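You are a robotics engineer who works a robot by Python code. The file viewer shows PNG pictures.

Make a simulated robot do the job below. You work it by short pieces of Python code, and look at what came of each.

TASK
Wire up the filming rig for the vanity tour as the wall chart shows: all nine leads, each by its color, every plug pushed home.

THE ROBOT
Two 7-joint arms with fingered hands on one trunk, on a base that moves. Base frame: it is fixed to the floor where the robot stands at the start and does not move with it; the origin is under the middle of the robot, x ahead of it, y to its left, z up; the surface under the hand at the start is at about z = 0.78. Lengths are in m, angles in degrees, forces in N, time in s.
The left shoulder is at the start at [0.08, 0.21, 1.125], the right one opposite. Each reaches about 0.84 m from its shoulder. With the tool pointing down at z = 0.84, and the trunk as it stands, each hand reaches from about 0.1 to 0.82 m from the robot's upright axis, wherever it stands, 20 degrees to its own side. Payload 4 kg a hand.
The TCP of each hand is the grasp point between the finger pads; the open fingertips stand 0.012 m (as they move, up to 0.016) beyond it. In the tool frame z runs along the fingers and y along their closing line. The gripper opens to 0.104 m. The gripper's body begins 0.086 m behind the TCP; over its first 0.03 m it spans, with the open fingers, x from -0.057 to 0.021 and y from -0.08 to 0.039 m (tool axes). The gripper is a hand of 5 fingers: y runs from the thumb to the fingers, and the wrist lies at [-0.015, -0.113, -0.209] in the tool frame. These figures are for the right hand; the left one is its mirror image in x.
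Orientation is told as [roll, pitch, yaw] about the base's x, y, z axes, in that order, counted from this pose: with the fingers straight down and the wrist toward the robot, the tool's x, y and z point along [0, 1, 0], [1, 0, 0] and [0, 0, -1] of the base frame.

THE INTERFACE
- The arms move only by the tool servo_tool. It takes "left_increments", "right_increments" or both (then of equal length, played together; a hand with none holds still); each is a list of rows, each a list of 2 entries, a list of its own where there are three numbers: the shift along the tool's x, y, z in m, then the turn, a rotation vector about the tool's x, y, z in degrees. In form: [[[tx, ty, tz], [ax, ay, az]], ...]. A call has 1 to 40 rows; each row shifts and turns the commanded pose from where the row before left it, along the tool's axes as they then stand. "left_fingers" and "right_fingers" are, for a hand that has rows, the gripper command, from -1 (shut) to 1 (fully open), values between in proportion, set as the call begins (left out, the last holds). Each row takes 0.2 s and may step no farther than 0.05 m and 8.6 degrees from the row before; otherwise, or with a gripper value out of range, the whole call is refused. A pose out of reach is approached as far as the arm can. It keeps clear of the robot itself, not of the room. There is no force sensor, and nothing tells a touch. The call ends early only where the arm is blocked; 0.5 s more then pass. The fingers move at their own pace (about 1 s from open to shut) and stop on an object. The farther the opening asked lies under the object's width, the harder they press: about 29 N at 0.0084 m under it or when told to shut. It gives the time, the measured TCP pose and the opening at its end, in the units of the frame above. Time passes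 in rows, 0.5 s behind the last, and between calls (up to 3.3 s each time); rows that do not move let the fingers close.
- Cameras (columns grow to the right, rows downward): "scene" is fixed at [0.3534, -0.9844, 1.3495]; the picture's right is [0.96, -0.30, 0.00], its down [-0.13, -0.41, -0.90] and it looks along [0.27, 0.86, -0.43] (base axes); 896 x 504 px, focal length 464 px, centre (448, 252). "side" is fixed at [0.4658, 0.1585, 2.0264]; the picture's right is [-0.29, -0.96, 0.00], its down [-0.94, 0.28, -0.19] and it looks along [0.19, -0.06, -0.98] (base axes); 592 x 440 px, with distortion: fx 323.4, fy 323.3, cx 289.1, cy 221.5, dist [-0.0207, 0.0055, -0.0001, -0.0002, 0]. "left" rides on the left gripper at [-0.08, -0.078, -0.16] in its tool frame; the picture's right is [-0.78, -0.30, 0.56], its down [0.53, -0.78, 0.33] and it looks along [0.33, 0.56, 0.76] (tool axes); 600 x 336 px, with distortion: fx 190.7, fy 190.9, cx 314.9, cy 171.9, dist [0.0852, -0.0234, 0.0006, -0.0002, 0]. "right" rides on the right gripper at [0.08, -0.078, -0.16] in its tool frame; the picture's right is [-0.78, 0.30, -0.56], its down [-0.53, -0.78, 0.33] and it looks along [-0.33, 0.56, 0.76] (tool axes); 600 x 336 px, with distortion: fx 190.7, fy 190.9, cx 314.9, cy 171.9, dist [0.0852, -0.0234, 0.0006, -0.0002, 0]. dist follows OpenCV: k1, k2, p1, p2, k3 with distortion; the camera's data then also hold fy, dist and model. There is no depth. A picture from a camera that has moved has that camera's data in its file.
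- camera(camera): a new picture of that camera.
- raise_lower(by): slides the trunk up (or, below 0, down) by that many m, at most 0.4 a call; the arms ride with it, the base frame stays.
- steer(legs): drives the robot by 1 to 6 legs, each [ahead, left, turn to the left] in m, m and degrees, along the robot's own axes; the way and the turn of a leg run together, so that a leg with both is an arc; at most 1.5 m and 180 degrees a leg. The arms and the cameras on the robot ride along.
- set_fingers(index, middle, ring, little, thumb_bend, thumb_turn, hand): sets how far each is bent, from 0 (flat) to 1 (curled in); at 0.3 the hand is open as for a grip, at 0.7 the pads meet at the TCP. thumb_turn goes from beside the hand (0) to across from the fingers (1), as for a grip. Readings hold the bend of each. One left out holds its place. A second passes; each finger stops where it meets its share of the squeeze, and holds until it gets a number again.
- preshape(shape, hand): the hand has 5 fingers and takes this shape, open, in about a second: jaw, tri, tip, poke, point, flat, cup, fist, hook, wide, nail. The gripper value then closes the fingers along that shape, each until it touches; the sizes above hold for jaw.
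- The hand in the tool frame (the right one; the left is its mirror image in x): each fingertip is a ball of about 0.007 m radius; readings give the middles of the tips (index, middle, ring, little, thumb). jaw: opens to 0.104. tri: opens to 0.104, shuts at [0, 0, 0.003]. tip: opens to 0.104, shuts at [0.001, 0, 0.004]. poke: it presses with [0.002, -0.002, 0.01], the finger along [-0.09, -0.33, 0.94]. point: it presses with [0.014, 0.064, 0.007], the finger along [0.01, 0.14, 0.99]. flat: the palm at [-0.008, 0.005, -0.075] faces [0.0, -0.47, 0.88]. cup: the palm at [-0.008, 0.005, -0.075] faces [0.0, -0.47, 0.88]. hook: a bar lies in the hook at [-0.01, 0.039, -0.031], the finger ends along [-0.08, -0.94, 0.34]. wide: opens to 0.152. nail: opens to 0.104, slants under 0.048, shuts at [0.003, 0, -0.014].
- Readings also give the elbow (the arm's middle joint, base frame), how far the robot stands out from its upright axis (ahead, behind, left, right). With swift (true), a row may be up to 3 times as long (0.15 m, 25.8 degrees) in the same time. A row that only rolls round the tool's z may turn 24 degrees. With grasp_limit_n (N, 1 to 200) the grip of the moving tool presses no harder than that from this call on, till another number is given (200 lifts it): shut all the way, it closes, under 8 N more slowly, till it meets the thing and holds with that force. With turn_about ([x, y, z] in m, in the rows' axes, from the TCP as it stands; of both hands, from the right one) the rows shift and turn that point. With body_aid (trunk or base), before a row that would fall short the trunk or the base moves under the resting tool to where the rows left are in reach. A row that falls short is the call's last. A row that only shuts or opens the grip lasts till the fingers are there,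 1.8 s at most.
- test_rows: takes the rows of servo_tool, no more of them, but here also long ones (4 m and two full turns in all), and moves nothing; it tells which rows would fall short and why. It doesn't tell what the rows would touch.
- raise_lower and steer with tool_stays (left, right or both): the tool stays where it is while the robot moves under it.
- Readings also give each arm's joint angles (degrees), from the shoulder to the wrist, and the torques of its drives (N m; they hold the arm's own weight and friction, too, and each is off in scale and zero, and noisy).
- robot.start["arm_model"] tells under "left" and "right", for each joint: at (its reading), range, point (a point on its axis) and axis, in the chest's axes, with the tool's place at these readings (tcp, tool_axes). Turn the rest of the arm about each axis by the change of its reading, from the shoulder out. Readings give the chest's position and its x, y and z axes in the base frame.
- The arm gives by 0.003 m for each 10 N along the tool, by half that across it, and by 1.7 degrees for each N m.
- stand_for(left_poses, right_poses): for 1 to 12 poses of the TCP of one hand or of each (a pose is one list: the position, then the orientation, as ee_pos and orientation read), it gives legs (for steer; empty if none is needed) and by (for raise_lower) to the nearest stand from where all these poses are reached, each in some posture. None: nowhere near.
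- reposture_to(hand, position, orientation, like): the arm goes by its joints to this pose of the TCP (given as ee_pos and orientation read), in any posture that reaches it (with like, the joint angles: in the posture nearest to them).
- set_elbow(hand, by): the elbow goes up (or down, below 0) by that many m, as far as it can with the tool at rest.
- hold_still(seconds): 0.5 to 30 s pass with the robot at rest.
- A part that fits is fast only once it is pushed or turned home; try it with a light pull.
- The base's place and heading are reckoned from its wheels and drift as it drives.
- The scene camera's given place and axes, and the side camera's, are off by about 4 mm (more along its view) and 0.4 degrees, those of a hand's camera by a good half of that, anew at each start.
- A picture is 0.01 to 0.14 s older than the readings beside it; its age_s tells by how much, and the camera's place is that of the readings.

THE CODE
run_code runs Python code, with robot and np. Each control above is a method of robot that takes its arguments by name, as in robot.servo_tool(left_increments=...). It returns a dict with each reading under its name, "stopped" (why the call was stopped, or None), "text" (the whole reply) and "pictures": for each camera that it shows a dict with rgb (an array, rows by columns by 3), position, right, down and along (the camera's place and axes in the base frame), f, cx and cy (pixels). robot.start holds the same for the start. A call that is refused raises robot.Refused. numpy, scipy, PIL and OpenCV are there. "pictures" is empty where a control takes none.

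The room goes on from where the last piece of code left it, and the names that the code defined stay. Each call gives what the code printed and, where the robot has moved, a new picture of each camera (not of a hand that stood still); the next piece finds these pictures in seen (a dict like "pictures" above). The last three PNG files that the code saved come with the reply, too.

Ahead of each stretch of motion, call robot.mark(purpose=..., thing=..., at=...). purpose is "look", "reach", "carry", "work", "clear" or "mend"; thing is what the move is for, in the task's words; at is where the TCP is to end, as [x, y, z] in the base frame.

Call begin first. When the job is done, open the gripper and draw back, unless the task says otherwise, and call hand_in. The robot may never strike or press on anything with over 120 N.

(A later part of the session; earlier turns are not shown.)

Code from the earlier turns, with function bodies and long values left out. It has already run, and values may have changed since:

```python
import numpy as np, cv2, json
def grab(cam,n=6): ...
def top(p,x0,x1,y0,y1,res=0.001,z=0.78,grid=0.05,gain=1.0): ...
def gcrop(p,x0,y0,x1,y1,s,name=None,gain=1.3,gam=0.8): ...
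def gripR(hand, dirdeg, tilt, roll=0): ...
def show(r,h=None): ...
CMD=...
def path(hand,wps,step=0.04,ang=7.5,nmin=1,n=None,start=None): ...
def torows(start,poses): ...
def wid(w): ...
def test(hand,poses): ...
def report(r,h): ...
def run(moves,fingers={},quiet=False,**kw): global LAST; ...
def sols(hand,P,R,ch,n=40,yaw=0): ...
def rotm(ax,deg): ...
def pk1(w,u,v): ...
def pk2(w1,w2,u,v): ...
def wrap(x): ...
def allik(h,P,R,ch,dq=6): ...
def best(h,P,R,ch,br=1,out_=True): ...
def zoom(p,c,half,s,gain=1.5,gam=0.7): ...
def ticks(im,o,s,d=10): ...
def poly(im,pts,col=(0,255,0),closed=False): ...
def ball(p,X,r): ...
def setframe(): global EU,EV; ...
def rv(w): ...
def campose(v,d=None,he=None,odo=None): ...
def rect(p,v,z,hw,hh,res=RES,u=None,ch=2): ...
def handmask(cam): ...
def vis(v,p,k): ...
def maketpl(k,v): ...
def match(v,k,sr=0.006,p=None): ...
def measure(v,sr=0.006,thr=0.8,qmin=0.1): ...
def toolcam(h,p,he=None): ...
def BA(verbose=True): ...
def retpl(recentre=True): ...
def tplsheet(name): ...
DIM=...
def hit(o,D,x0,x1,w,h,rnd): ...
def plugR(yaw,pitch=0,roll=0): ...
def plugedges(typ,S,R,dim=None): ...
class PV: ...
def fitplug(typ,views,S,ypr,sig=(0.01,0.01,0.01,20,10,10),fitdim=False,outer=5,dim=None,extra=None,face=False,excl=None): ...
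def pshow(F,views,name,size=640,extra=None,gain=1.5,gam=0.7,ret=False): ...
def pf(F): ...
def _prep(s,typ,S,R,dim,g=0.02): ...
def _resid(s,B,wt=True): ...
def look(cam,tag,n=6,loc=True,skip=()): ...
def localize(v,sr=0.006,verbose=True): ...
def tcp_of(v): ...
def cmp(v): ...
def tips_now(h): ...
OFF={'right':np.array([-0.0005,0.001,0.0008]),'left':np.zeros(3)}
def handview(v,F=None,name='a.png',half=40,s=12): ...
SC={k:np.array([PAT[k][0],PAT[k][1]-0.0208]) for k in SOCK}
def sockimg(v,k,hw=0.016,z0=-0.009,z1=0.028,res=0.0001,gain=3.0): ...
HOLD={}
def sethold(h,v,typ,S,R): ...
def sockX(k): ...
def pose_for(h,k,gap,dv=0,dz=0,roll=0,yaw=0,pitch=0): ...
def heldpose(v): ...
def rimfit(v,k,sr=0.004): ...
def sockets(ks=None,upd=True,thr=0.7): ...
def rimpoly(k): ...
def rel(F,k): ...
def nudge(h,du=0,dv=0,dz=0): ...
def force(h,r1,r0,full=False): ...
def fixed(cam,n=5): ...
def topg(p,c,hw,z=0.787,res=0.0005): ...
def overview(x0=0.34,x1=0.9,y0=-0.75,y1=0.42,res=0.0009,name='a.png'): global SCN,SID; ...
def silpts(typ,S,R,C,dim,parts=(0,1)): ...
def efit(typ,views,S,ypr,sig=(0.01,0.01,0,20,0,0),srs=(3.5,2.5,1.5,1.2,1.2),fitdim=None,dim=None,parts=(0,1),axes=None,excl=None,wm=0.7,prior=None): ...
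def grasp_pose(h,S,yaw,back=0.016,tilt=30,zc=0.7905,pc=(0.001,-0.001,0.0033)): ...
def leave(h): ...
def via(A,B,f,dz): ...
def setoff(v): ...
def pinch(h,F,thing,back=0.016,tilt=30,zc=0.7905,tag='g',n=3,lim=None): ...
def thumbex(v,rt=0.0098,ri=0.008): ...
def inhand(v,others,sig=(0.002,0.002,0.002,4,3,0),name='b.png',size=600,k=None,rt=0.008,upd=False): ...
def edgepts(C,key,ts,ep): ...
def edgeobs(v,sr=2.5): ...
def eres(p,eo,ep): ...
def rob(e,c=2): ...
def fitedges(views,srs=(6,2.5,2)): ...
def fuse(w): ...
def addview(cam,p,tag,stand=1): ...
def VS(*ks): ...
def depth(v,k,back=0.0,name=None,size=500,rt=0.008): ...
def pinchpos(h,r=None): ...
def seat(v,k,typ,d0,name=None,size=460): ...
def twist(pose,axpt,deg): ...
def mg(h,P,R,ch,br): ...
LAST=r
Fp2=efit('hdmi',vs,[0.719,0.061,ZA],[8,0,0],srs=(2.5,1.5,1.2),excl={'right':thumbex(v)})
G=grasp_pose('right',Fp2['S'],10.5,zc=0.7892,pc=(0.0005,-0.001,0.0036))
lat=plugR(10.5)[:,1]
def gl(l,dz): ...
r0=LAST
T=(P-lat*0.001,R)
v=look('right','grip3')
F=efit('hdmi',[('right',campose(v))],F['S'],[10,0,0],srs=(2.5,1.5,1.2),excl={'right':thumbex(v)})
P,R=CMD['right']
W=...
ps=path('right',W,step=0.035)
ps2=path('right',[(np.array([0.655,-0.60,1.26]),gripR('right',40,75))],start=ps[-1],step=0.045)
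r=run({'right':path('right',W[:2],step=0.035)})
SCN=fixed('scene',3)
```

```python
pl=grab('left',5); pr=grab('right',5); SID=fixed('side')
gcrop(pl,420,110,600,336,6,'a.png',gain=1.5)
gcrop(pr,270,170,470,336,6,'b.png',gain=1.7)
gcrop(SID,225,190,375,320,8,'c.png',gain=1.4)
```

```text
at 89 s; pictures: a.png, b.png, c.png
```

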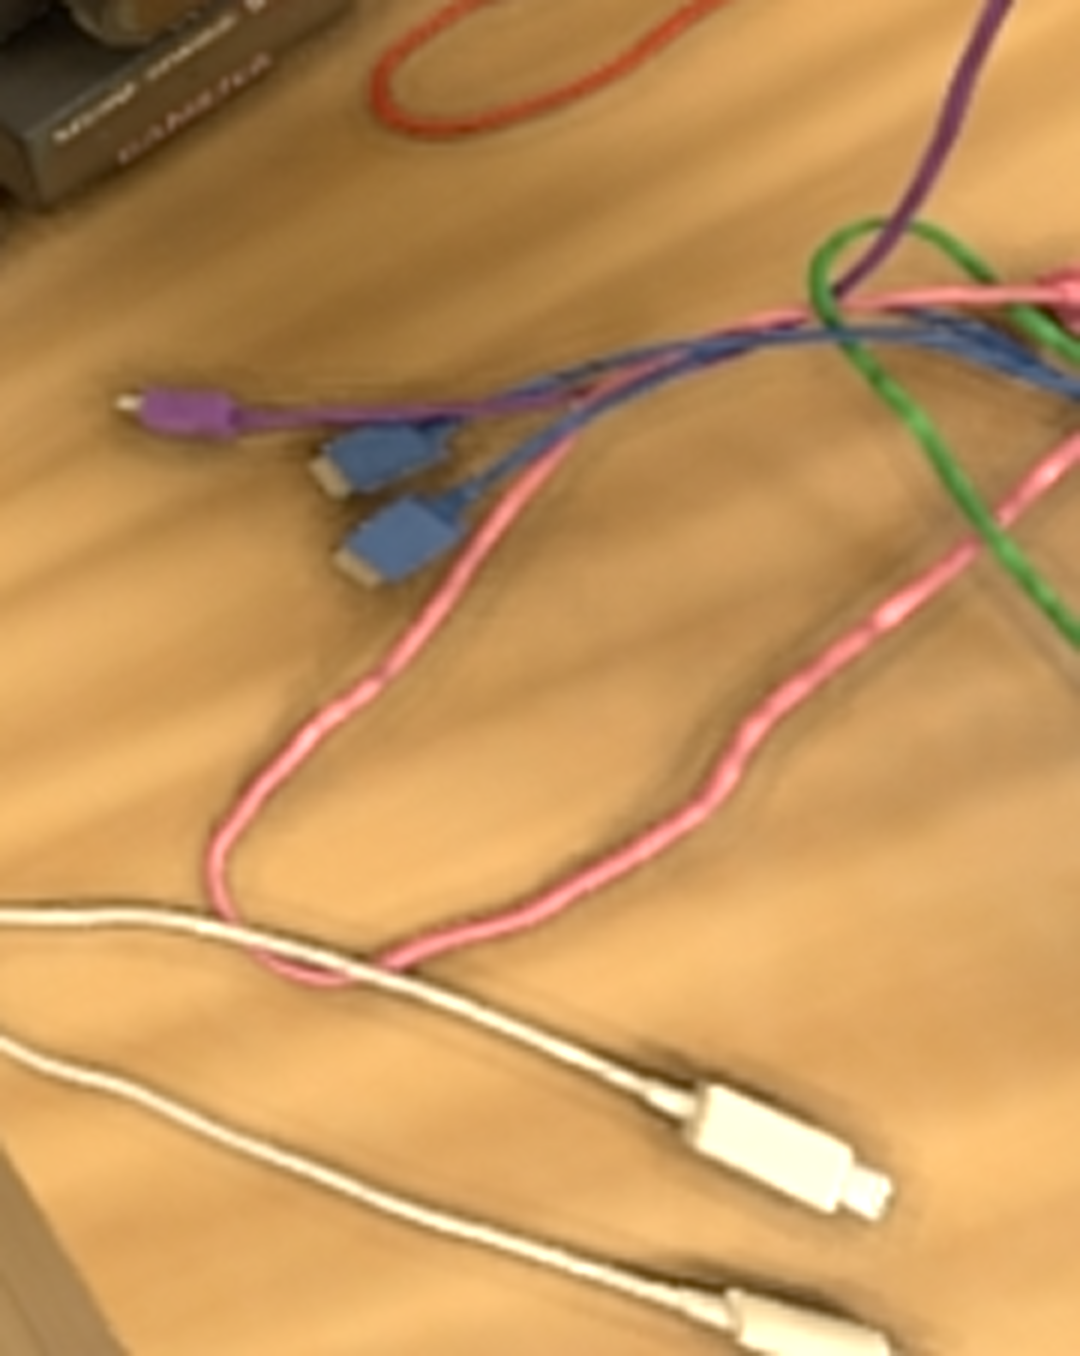

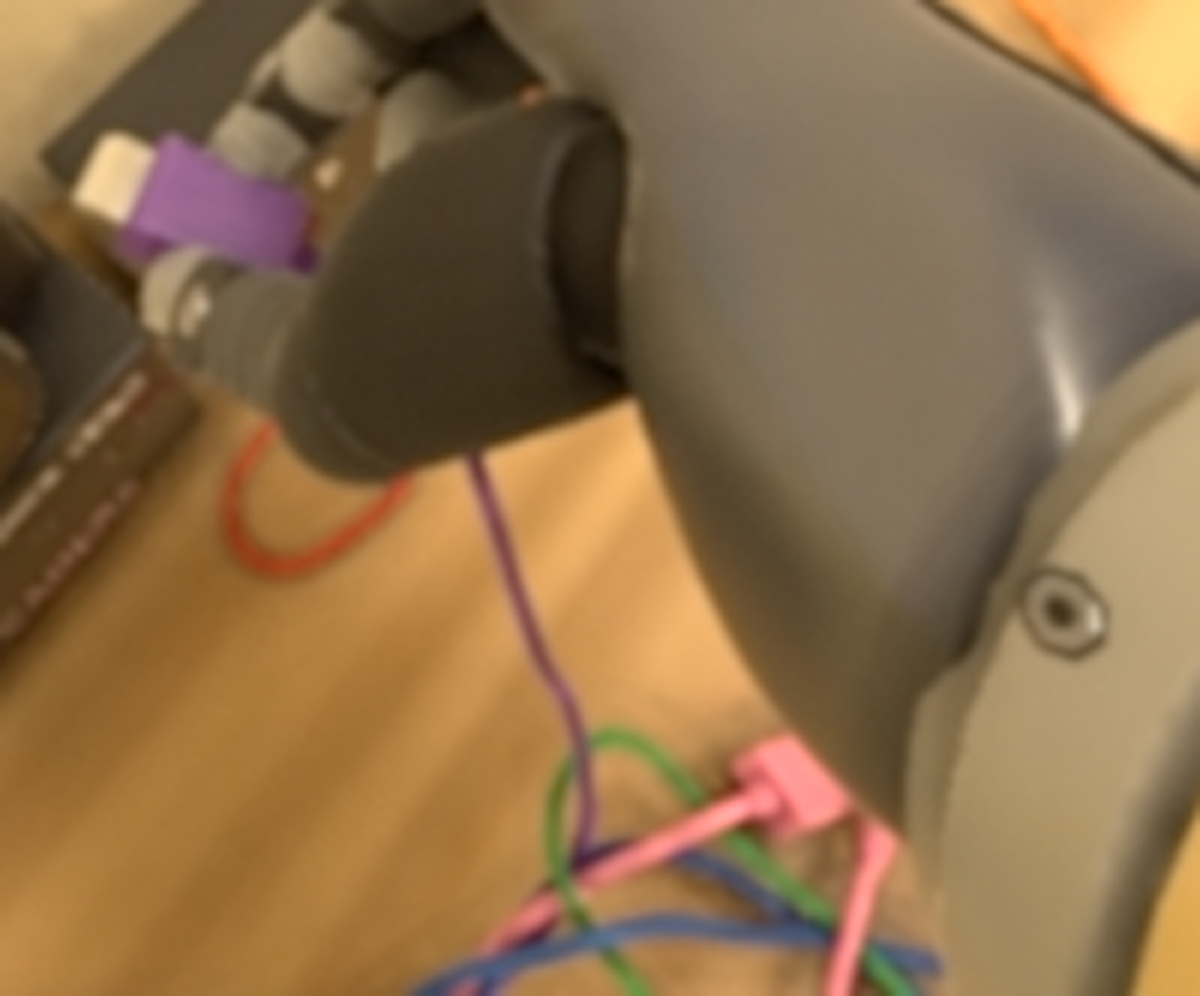

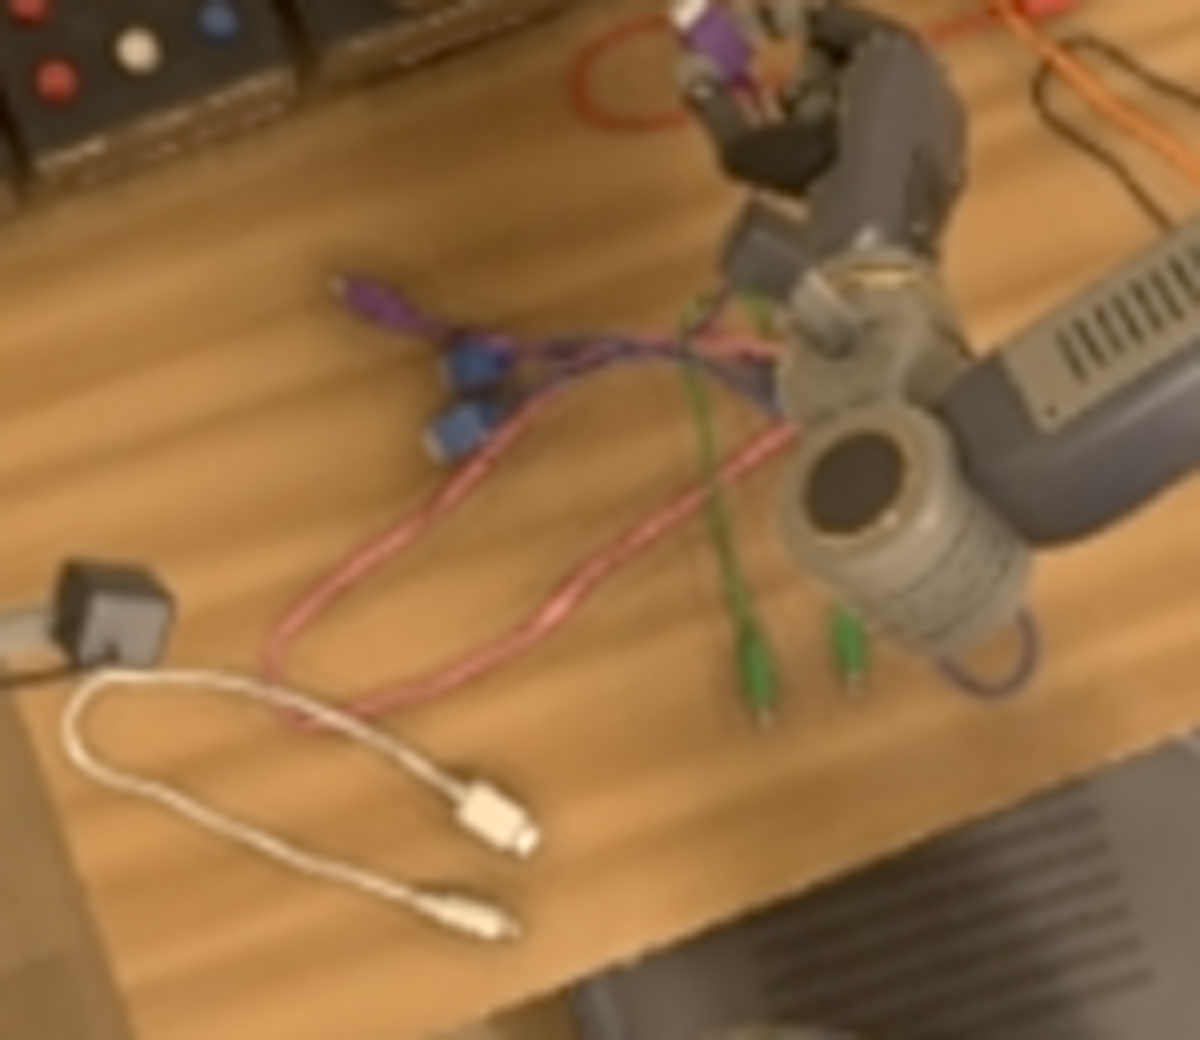

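```python
import inspect
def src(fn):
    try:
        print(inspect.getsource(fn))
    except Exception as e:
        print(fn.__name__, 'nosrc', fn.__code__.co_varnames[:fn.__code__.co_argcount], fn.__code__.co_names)
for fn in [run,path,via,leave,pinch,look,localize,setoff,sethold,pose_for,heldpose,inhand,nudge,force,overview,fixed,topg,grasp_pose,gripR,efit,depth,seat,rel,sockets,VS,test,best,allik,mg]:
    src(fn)
```

```text
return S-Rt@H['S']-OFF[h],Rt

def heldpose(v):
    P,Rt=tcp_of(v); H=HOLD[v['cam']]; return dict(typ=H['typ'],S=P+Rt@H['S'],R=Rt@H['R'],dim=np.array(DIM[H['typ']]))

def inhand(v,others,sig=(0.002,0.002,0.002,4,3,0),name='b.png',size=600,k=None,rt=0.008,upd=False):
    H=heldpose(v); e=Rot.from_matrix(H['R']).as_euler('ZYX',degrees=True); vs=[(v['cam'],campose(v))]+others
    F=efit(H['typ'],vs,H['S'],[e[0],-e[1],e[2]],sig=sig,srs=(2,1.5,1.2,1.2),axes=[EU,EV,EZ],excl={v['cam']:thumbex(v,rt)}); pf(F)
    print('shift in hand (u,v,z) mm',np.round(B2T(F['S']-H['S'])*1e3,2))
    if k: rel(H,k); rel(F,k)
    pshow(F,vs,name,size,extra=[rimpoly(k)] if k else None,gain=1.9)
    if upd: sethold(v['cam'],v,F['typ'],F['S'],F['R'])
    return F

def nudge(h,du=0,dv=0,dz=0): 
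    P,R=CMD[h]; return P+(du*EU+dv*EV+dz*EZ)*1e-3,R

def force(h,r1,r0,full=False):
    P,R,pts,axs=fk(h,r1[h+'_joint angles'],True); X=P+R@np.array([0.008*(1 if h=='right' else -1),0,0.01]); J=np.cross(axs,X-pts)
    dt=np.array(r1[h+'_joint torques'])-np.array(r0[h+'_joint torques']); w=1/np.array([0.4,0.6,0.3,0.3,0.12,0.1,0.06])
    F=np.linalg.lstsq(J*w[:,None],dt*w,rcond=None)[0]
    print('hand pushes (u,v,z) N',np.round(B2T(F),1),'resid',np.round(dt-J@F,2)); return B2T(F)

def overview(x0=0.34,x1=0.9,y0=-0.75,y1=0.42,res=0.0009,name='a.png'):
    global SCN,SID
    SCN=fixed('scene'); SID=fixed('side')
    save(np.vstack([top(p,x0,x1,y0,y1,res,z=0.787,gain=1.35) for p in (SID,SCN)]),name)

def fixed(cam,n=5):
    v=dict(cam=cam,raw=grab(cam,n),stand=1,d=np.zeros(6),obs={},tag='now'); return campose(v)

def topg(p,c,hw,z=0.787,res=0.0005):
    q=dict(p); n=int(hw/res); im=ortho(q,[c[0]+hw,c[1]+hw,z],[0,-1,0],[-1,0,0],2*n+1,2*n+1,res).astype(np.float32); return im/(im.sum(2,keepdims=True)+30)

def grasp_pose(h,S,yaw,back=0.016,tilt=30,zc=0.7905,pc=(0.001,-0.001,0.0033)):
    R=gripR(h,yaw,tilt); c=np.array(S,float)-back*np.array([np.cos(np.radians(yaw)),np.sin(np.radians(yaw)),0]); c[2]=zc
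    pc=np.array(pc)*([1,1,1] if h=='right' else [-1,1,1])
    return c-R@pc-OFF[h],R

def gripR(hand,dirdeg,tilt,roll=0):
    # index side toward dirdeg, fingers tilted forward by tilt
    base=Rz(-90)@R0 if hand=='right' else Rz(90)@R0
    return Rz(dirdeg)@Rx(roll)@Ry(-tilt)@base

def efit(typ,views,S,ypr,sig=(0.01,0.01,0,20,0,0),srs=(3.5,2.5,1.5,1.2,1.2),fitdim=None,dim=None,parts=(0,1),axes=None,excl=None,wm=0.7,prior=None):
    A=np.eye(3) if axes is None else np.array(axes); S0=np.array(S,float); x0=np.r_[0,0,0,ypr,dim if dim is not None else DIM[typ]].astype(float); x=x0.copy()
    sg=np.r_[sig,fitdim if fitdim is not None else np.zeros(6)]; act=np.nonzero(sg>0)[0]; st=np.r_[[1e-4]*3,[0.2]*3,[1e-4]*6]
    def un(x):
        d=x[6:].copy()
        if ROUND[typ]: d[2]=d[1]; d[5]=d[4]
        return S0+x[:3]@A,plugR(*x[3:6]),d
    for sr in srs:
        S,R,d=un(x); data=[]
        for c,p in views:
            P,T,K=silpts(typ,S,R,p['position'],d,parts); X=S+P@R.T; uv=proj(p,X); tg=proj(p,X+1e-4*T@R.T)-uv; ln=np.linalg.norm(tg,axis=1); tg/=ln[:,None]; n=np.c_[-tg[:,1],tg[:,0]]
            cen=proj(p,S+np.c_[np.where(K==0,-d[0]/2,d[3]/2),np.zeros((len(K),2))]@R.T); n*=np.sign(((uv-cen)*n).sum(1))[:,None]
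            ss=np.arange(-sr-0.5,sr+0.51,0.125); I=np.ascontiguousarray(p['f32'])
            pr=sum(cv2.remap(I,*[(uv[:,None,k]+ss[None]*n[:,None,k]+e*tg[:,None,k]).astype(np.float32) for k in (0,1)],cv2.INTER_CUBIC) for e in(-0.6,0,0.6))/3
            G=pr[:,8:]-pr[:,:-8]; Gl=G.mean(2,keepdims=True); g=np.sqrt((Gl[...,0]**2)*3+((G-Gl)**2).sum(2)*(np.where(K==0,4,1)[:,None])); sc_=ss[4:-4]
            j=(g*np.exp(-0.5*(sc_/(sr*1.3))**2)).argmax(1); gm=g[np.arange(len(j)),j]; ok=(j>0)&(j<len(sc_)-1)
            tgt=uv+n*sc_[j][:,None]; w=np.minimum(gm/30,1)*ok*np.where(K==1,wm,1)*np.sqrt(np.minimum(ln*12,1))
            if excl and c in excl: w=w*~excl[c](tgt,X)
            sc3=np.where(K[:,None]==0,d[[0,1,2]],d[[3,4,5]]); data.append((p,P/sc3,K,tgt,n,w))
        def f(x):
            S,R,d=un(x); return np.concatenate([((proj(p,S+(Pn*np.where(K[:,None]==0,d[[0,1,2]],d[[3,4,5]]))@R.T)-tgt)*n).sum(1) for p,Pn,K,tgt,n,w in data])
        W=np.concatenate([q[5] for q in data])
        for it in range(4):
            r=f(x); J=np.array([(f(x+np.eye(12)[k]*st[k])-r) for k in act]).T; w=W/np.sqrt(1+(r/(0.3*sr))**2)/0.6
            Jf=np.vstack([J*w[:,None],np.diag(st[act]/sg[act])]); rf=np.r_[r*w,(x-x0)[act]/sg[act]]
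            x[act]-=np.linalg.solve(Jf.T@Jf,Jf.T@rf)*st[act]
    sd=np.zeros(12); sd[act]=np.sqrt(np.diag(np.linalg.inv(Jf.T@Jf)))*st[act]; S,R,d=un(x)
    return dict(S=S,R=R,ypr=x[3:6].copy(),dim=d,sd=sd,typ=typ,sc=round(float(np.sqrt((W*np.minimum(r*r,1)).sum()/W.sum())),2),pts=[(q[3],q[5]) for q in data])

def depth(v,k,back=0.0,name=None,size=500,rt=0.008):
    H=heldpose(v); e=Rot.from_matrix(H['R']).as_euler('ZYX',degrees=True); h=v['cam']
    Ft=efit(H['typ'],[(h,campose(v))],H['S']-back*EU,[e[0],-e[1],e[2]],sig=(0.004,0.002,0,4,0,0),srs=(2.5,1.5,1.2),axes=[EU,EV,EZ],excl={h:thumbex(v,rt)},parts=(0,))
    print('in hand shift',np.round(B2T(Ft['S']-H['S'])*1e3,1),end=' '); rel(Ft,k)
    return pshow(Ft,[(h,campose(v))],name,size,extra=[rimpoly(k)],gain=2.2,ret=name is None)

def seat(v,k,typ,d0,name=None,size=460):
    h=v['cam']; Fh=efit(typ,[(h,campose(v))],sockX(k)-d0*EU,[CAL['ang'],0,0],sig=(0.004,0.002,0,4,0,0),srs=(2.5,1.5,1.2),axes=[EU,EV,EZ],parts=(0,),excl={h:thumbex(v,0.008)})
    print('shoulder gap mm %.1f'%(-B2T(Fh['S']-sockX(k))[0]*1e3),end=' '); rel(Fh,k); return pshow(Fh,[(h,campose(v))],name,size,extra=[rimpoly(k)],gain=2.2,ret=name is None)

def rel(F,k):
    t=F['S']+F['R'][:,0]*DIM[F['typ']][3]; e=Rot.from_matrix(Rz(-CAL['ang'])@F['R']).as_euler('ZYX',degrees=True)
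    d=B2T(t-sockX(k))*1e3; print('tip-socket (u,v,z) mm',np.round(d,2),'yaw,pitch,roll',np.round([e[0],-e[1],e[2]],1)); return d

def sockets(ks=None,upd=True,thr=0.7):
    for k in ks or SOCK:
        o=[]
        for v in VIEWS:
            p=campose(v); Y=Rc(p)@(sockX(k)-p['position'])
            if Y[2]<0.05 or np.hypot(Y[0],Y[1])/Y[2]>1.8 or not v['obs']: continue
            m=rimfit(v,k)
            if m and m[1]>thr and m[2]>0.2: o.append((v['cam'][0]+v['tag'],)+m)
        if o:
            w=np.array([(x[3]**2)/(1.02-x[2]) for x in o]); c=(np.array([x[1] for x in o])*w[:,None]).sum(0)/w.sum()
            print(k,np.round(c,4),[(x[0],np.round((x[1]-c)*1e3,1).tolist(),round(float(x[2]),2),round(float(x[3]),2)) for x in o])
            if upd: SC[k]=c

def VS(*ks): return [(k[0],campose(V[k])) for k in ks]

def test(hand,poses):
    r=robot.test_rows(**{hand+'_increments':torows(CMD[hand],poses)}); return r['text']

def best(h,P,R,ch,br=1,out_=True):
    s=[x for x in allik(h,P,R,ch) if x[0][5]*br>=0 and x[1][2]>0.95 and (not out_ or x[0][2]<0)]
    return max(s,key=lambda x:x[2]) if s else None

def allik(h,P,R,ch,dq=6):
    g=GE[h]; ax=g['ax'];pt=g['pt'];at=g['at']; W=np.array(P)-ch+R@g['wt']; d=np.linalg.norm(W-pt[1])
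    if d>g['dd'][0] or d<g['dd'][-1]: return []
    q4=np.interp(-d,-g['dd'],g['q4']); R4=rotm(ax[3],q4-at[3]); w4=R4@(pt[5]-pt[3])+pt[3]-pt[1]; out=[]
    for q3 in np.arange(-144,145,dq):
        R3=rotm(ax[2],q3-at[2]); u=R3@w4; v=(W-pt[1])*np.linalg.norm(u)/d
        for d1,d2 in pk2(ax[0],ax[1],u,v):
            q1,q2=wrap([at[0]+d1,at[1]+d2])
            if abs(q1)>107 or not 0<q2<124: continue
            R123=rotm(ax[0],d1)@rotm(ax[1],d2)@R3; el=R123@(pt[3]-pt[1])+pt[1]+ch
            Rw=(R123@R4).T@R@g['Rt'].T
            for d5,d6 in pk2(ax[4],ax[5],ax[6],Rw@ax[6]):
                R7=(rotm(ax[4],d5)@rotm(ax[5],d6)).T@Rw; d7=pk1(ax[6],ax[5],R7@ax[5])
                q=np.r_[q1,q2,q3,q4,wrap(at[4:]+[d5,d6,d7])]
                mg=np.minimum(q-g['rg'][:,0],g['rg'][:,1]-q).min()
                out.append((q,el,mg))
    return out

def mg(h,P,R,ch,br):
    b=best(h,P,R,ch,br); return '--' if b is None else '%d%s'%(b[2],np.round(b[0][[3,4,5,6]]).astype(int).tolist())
at 89 s; pictures: none, as the robot has not moved
```

```python
ps=fixed('scene'); pd=fixed('side'); pl=grab('left'); pr=grab('right')
gcrop(ps,150,60,700,400,2.2,'a.png')
gcrop(pd,130,40,520,290,3.2,'b.png')
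gcrop(pl,0,0,600,336,2.2,'c.png')
print(CMD)
```

```text
{'right': [array([ 0.7 , -0.  ,  1.05]), array([[ 0.5567,  0.5   ,  0.6634],
       [ 0.3214, -0.866 ,  0.383 ],
       [ 0.766 ,  0.    , -0.6428]])], 'left': [array([0.6125, 0.331 , 1.192 ]), array([[ 0.0017,  1.    , -0.0017],
       [ 1.    , -0.0017,  0.    ],
       [ 0.    , -0.0017, -1.    ]])]}
at 89 s; pictures: a.png, b.png, c.png
```

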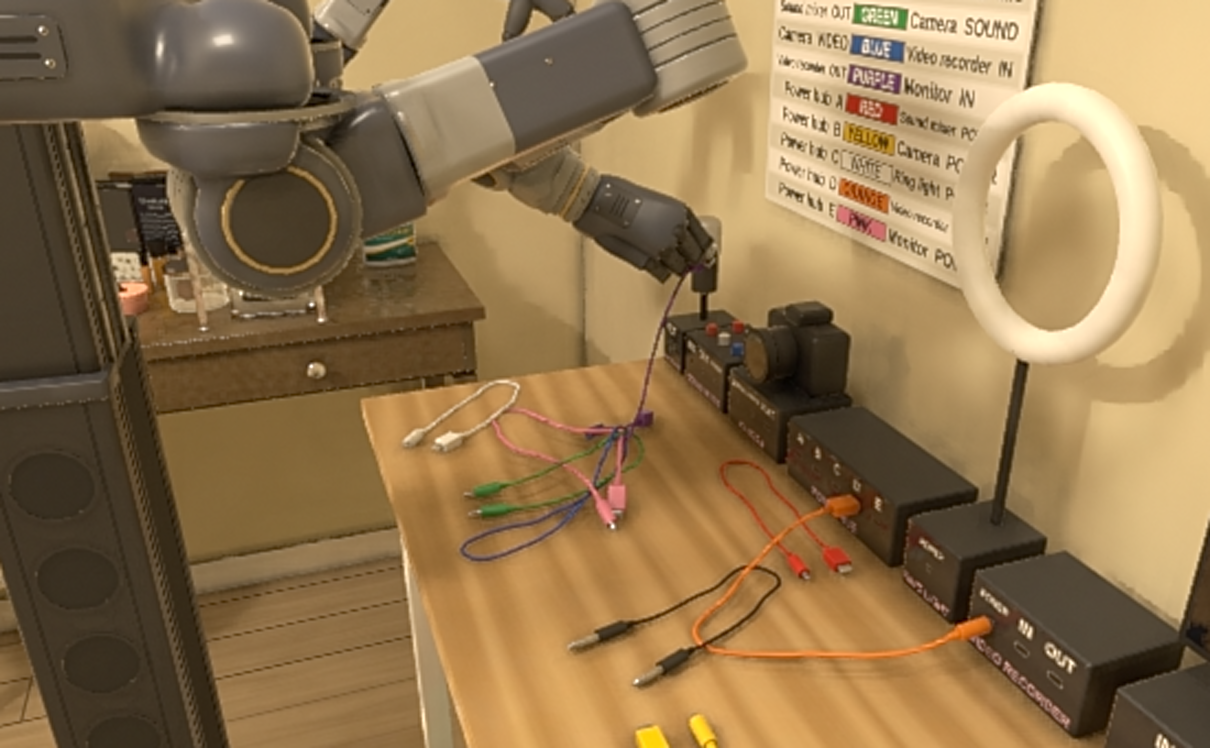

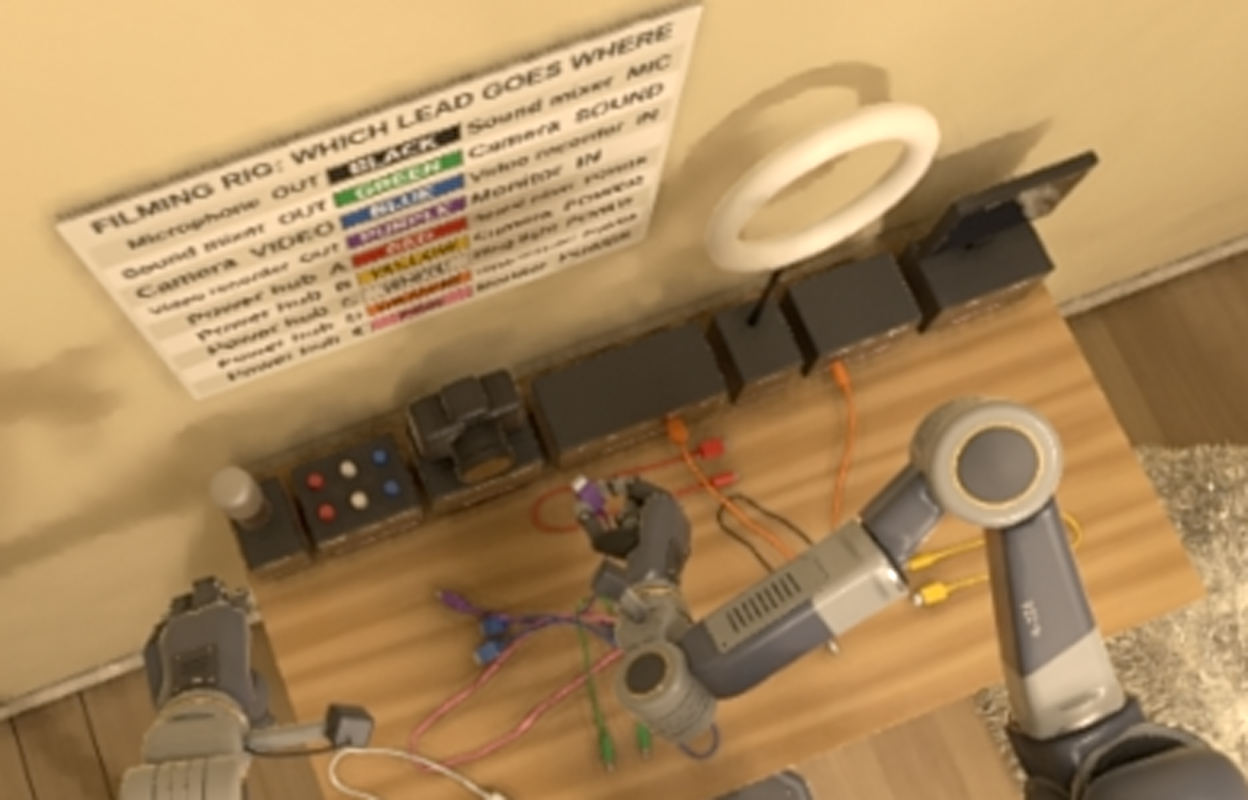

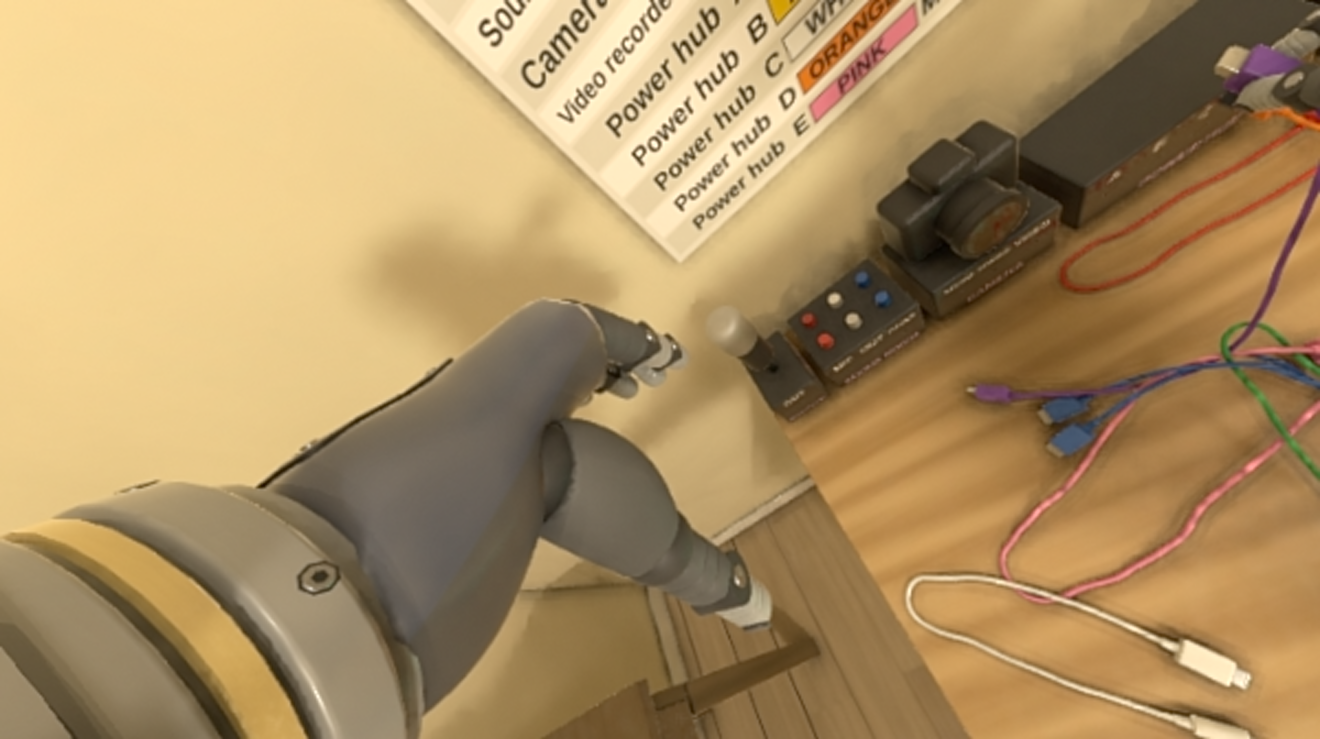

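```python
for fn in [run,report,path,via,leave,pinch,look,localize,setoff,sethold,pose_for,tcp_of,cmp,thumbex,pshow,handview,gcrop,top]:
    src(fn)
print(DIM,SC,OFF)
gcrop(ps,340,210,480,320,9,'a.png')
gcrop(pl,420,100,600,260,7,'b.png')
gcrop(pr,0,0,600,336,2.2,'c.png')
```

```text
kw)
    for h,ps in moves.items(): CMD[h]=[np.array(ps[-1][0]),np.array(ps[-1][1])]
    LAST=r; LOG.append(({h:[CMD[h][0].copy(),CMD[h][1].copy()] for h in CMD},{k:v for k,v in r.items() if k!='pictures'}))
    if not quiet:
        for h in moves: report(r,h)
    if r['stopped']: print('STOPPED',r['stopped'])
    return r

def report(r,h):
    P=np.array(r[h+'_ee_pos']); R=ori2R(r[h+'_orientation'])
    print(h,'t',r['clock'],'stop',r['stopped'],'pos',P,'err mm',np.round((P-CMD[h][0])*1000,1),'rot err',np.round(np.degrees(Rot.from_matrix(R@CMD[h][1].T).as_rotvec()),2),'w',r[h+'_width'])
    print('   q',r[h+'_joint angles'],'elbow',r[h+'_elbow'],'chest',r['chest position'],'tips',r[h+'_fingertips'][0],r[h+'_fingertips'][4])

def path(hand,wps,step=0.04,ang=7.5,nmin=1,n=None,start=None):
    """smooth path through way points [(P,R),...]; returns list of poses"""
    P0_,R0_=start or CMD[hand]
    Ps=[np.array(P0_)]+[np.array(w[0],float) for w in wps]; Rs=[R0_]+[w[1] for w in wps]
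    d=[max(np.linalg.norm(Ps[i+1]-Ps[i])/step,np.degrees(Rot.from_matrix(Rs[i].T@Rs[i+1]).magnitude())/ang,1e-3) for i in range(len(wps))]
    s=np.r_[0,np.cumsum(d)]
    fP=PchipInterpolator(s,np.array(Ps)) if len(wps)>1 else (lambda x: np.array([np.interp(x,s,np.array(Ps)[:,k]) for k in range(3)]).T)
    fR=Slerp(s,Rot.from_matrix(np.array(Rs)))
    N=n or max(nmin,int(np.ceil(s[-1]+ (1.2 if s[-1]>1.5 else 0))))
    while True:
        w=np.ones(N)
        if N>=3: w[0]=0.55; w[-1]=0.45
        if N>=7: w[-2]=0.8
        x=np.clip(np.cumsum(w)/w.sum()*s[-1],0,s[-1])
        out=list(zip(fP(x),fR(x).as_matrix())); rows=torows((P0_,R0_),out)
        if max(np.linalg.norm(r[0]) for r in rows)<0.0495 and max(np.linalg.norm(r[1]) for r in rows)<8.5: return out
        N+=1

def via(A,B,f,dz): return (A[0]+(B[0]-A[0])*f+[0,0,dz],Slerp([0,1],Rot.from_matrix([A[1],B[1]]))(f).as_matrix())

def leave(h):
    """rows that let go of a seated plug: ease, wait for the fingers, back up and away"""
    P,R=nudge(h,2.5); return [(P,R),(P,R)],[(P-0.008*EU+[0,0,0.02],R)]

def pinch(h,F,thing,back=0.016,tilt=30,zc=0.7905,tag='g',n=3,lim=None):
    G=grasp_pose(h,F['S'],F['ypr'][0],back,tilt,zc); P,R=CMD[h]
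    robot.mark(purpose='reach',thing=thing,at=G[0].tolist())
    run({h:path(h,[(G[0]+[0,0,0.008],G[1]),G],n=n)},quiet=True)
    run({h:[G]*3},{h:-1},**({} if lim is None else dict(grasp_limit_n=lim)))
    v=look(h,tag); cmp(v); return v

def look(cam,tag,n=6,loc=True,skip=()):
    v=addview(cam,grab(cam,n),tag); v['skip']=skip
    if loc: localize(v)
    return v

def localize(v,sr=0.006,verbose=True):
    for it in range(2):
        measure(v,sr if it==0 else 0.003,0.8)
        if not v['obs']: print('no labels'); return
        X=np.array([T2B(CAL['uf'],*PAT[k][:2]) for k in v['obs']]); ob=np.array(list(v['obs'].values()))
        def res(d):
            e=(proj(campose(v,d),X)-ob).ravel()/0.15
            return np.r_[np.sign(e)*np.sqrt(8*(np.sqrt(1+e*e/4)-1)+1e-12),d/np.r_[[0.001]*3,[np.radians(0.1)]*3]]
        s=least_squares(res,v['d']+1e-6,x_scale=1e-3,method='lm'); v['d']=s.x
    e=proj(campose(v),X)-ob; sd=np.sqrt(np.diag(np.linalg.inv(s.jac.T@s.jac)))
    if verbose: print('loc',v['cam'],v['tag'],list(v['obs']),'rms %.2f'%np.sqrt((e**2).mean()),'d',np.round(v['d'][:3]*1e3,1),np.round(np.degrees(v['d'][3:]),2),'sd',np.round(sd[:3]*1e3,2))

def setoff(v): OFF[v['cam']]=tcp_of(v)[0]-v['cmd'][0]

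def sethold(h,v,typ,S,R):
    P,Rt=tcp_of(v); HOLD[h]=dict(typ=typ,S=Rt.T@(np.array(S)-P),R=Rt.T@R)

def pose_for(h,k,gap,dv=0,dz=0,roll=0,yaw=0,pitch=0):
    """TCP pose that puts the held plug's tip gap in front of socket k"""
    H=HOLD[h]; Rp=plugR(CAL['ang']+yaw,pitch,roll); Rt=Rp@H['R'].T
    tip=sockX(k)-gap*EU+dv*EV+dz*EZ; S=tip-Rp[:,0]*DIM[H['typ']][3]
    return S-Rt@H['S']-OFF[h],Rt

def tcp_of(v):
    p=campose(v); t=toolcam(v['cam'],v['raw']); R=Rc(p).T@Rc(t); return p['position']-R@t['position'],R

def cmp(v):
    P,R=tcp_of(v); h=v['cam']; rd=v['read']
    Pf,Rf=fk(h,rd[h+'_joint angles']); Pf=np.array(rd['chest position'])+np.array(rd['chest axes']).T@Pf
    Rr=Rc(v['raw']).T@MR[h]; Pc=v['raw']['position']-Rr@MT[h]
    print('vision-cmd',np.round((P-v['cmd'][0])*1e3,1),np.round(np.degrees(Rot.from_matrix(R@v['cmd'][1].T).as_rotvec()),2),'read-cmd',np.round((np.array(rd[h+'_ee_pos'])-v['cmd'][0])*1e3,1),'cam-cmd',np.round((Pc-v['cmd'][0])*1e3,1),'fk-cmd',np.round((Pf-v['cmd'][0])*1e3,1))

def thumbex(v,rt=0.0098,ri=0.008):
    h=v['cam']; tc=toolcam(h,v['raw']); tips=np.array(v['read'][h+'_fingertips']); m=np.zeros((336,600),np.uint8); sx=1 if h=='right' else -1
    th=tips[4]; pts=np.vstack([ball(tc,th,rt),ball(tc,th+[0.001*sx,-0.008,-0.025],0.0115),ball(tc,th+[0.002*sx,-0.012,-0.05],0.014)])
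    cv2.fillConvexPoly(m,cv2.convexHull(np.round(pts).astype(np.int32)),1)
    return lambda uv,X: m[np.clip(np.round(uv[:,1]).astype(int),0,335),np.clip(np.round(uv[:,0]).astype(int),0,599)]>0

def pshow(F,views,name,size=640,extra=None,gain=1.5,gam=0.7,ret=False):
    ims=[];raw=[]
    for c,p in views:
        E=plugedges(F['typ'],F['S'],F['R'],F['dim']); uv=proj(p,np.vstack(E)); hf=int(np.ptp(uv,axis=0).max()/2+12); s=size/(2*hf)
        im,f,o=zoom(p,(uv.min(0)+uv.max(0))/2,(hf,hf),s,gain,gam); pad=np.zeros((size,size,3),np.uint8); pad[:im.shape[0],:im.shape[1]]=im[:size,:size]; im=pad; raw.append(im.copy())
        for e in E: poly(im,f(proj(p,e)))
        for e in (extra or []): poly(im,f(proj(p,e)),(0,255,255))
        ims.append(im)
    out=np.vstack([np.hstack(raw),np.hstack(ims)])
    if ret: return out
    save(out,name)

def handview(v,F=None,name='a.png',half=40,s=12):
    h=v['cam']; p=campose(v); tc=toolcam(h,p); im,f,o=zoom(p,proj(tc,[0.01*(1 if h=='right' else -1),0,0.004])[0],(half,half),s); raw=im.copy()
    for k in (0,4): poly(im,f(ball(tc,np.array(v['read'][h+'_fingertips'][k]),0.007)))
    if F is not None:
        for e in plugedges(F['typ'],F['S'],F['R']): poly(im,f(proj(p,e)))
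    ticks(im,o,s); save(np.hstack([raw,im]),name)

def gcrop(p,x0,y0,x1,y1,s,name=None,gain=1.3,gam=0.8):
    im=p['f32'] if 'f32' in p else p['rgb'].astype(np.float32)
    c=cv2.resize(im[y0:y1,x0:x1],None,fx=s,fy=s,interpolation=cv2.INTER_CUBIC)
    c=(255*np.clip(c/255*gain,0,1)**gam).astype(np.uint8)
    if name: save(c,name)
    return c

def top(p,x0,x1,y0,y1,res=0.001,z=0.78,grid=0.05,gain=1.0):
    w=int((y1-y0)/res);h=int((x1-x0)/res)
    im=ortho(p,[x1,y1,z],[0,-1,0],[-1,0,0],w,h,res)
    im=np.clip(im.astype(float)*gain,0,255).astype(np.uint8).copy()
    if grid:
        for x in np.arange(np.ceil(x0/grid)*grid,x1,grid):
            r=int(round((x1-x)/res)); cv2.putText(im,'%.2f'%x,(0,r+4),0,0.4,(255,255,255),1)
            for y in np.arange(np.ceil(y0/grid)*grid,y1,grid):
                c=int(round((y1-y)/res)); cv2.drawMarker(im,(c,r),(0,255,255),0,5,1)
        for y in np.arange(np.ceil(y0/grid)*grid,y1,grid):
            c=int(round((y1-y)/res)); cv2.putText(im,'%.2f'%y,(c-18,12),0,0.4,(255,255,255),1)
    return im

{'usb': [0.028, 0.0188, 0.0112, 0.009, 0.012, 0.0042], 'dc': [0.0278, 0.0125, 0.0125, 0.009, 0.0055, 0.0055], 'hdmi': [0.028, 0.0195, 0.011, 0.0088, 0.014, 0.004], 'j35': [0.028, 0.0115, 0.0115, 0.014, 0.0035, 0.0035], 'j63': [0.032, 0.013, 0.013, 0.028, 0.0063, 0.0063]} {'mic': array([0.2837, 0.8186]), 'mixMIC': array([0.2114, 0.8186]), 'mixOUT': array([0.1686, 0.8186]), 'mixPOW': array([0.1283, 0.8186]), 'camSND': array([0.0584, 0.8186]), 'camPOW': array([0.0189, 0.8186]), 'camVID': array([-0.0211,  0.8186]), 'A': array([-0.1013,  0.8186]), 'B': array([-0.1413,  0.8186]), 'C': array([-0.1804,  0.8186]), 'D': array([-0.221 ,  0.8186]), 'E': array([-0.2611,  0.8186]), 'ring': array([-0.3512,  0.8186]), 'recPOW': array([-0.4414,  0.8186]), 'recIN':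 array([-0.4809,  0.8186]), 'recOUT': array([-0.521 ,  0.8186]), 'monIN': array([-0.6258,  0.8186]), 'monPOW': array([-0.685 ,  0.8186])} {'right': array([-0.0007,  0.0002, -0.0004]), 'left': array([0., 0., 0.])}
at 89 s; pictures: a.png, b.png, c.png
```

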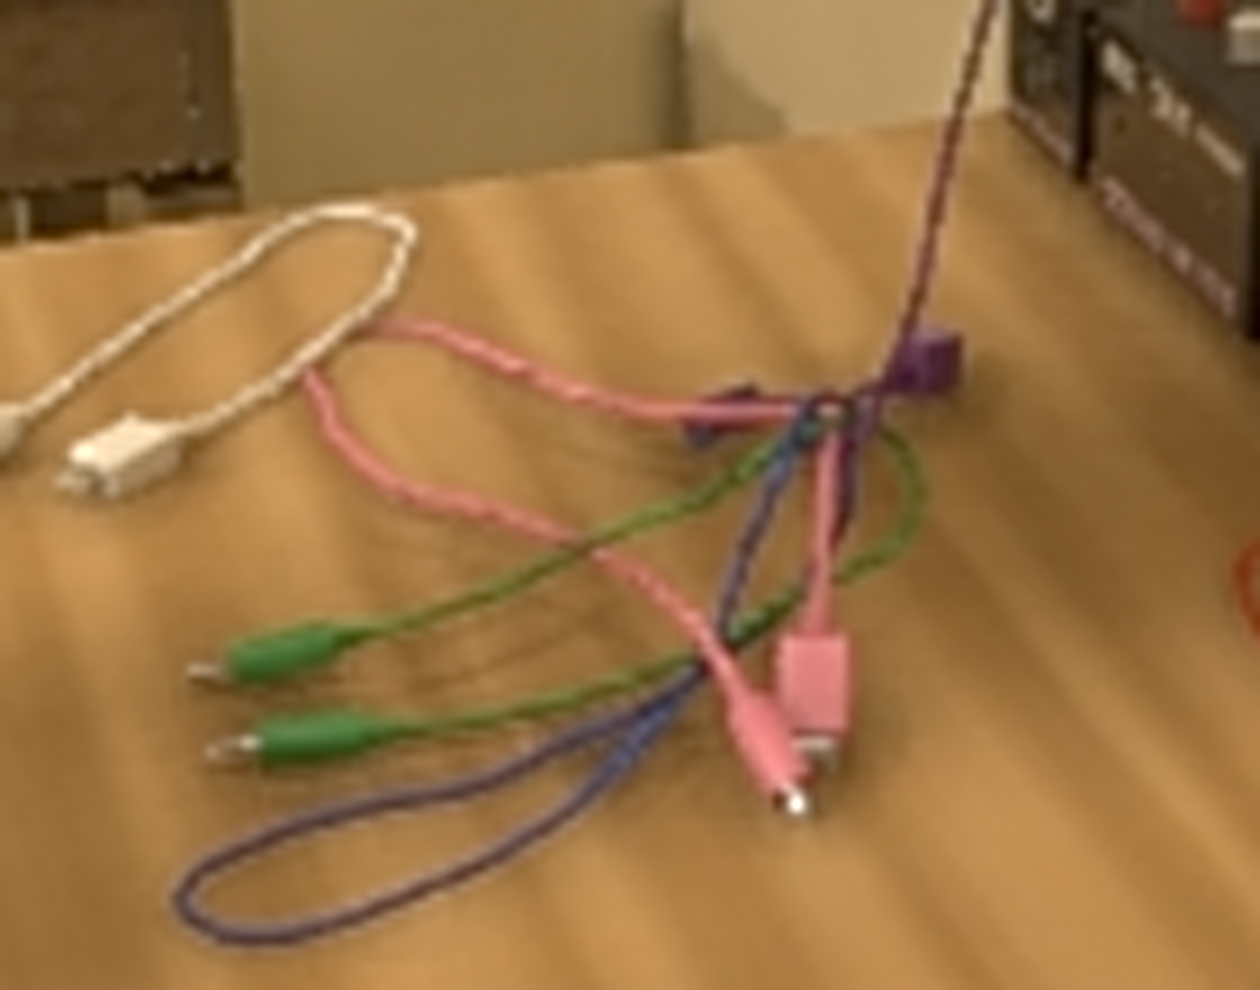

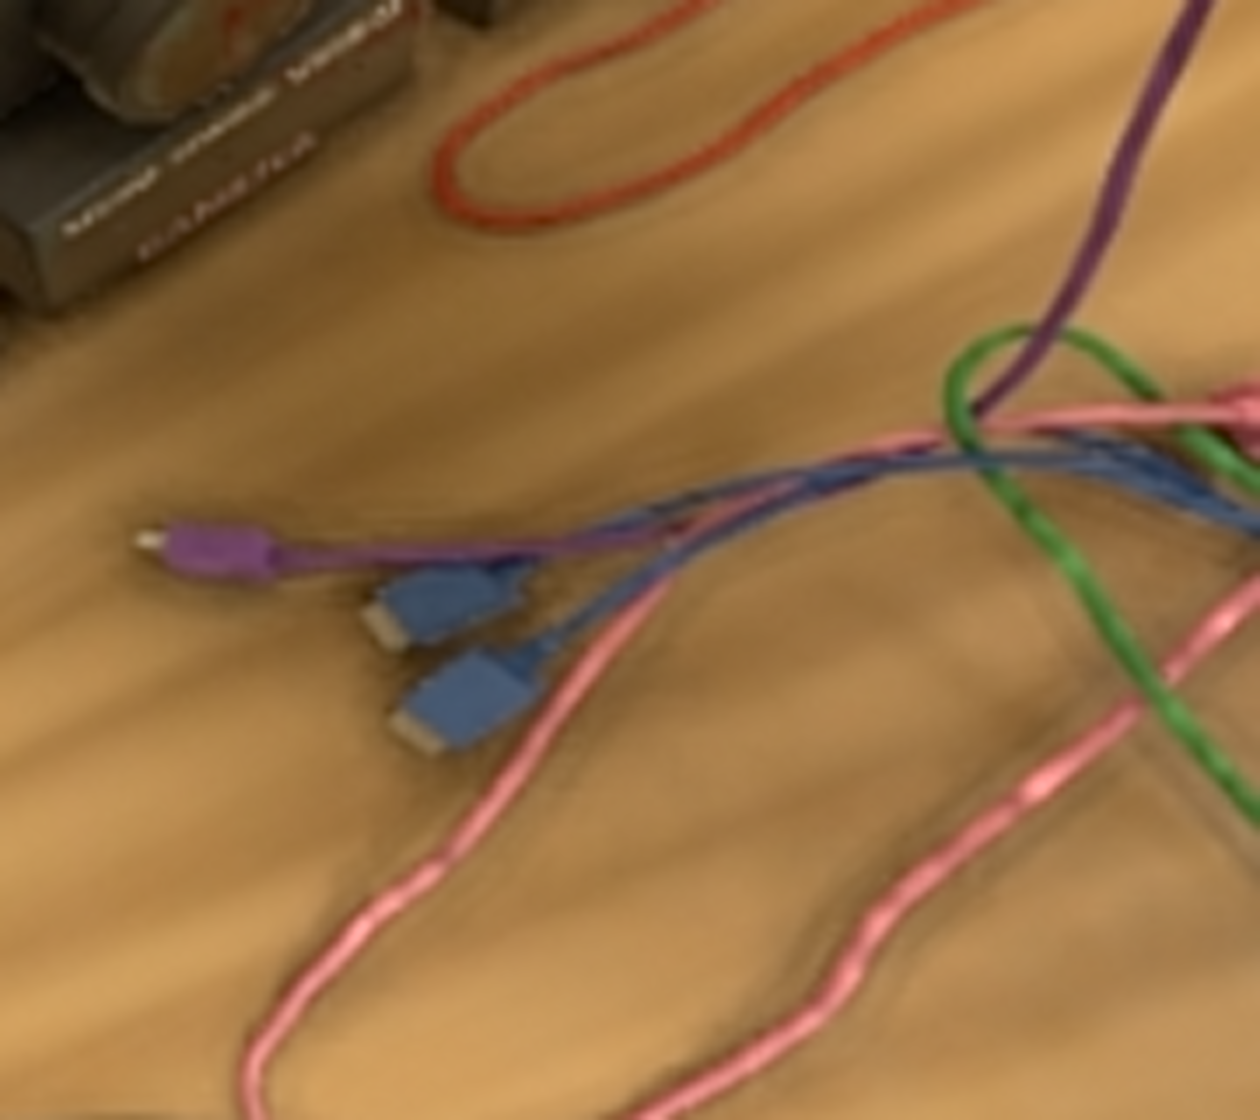

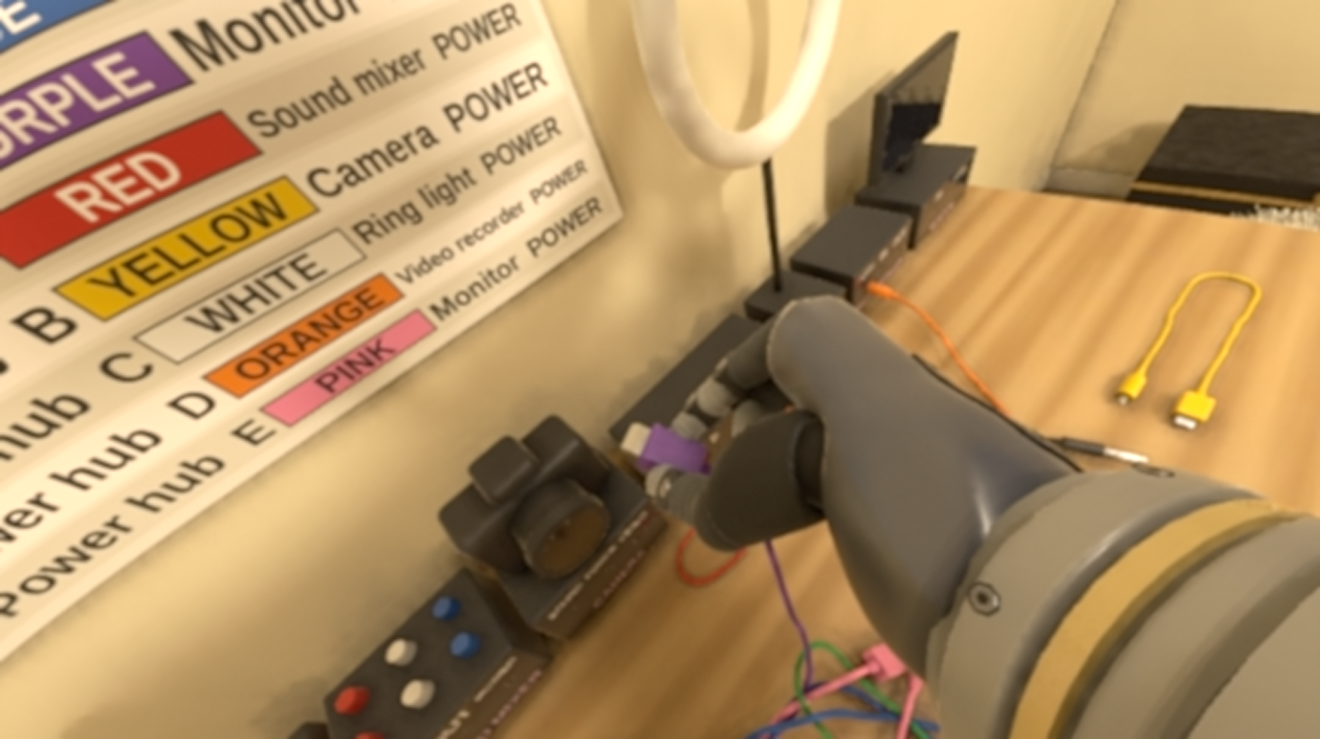

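```python
Wl=(np.array([0.68,-0.05,1.26]),gripR('right',45,75))
ps_=path('right',[Wl],step=0.025)
print(len(ps_),test('right',ps_))
robot.mark(purpose='carry',thing='purple lead',at=Wl[0].tolist())
r=run({'right':ps_})
ps=fixed('scene'); pl=grab('left')
gcrop(ps,250,0,600,340,3,'a.png')
gcrop(pl,380,0,600,336,3,'b.png')
```

```text
10 every row is in reach
right fingertips at the last pose, as now bent (base frame): [[0.691, -0.055, 1.26], [0.636, -0.09, 1.267], [0.627, -0.096, 1.253], [0.62, -0.101, 1.243], [0.671, -0.037, 1.261]]
right t 91.5 stop None pos [ 0.6791 -0.0513  1.2607] err mm [-0.9 -1.3  0.7] rot err [-0.07  0.07 -0.2 ] w 0.0111
   q [18.1, 112.2, -73.2, 122.5, -140.5, 101.1, -8.2] elbow [0.5609, -0.3978, 1.302] chest [0.2243, -0.0805, 1.1953] tips [0.001, 0.012, 0.0042] [-0.0007, -0.0144, 0.0027]
at 93 s; pictures: scene, right, side, a.png, b.png
```

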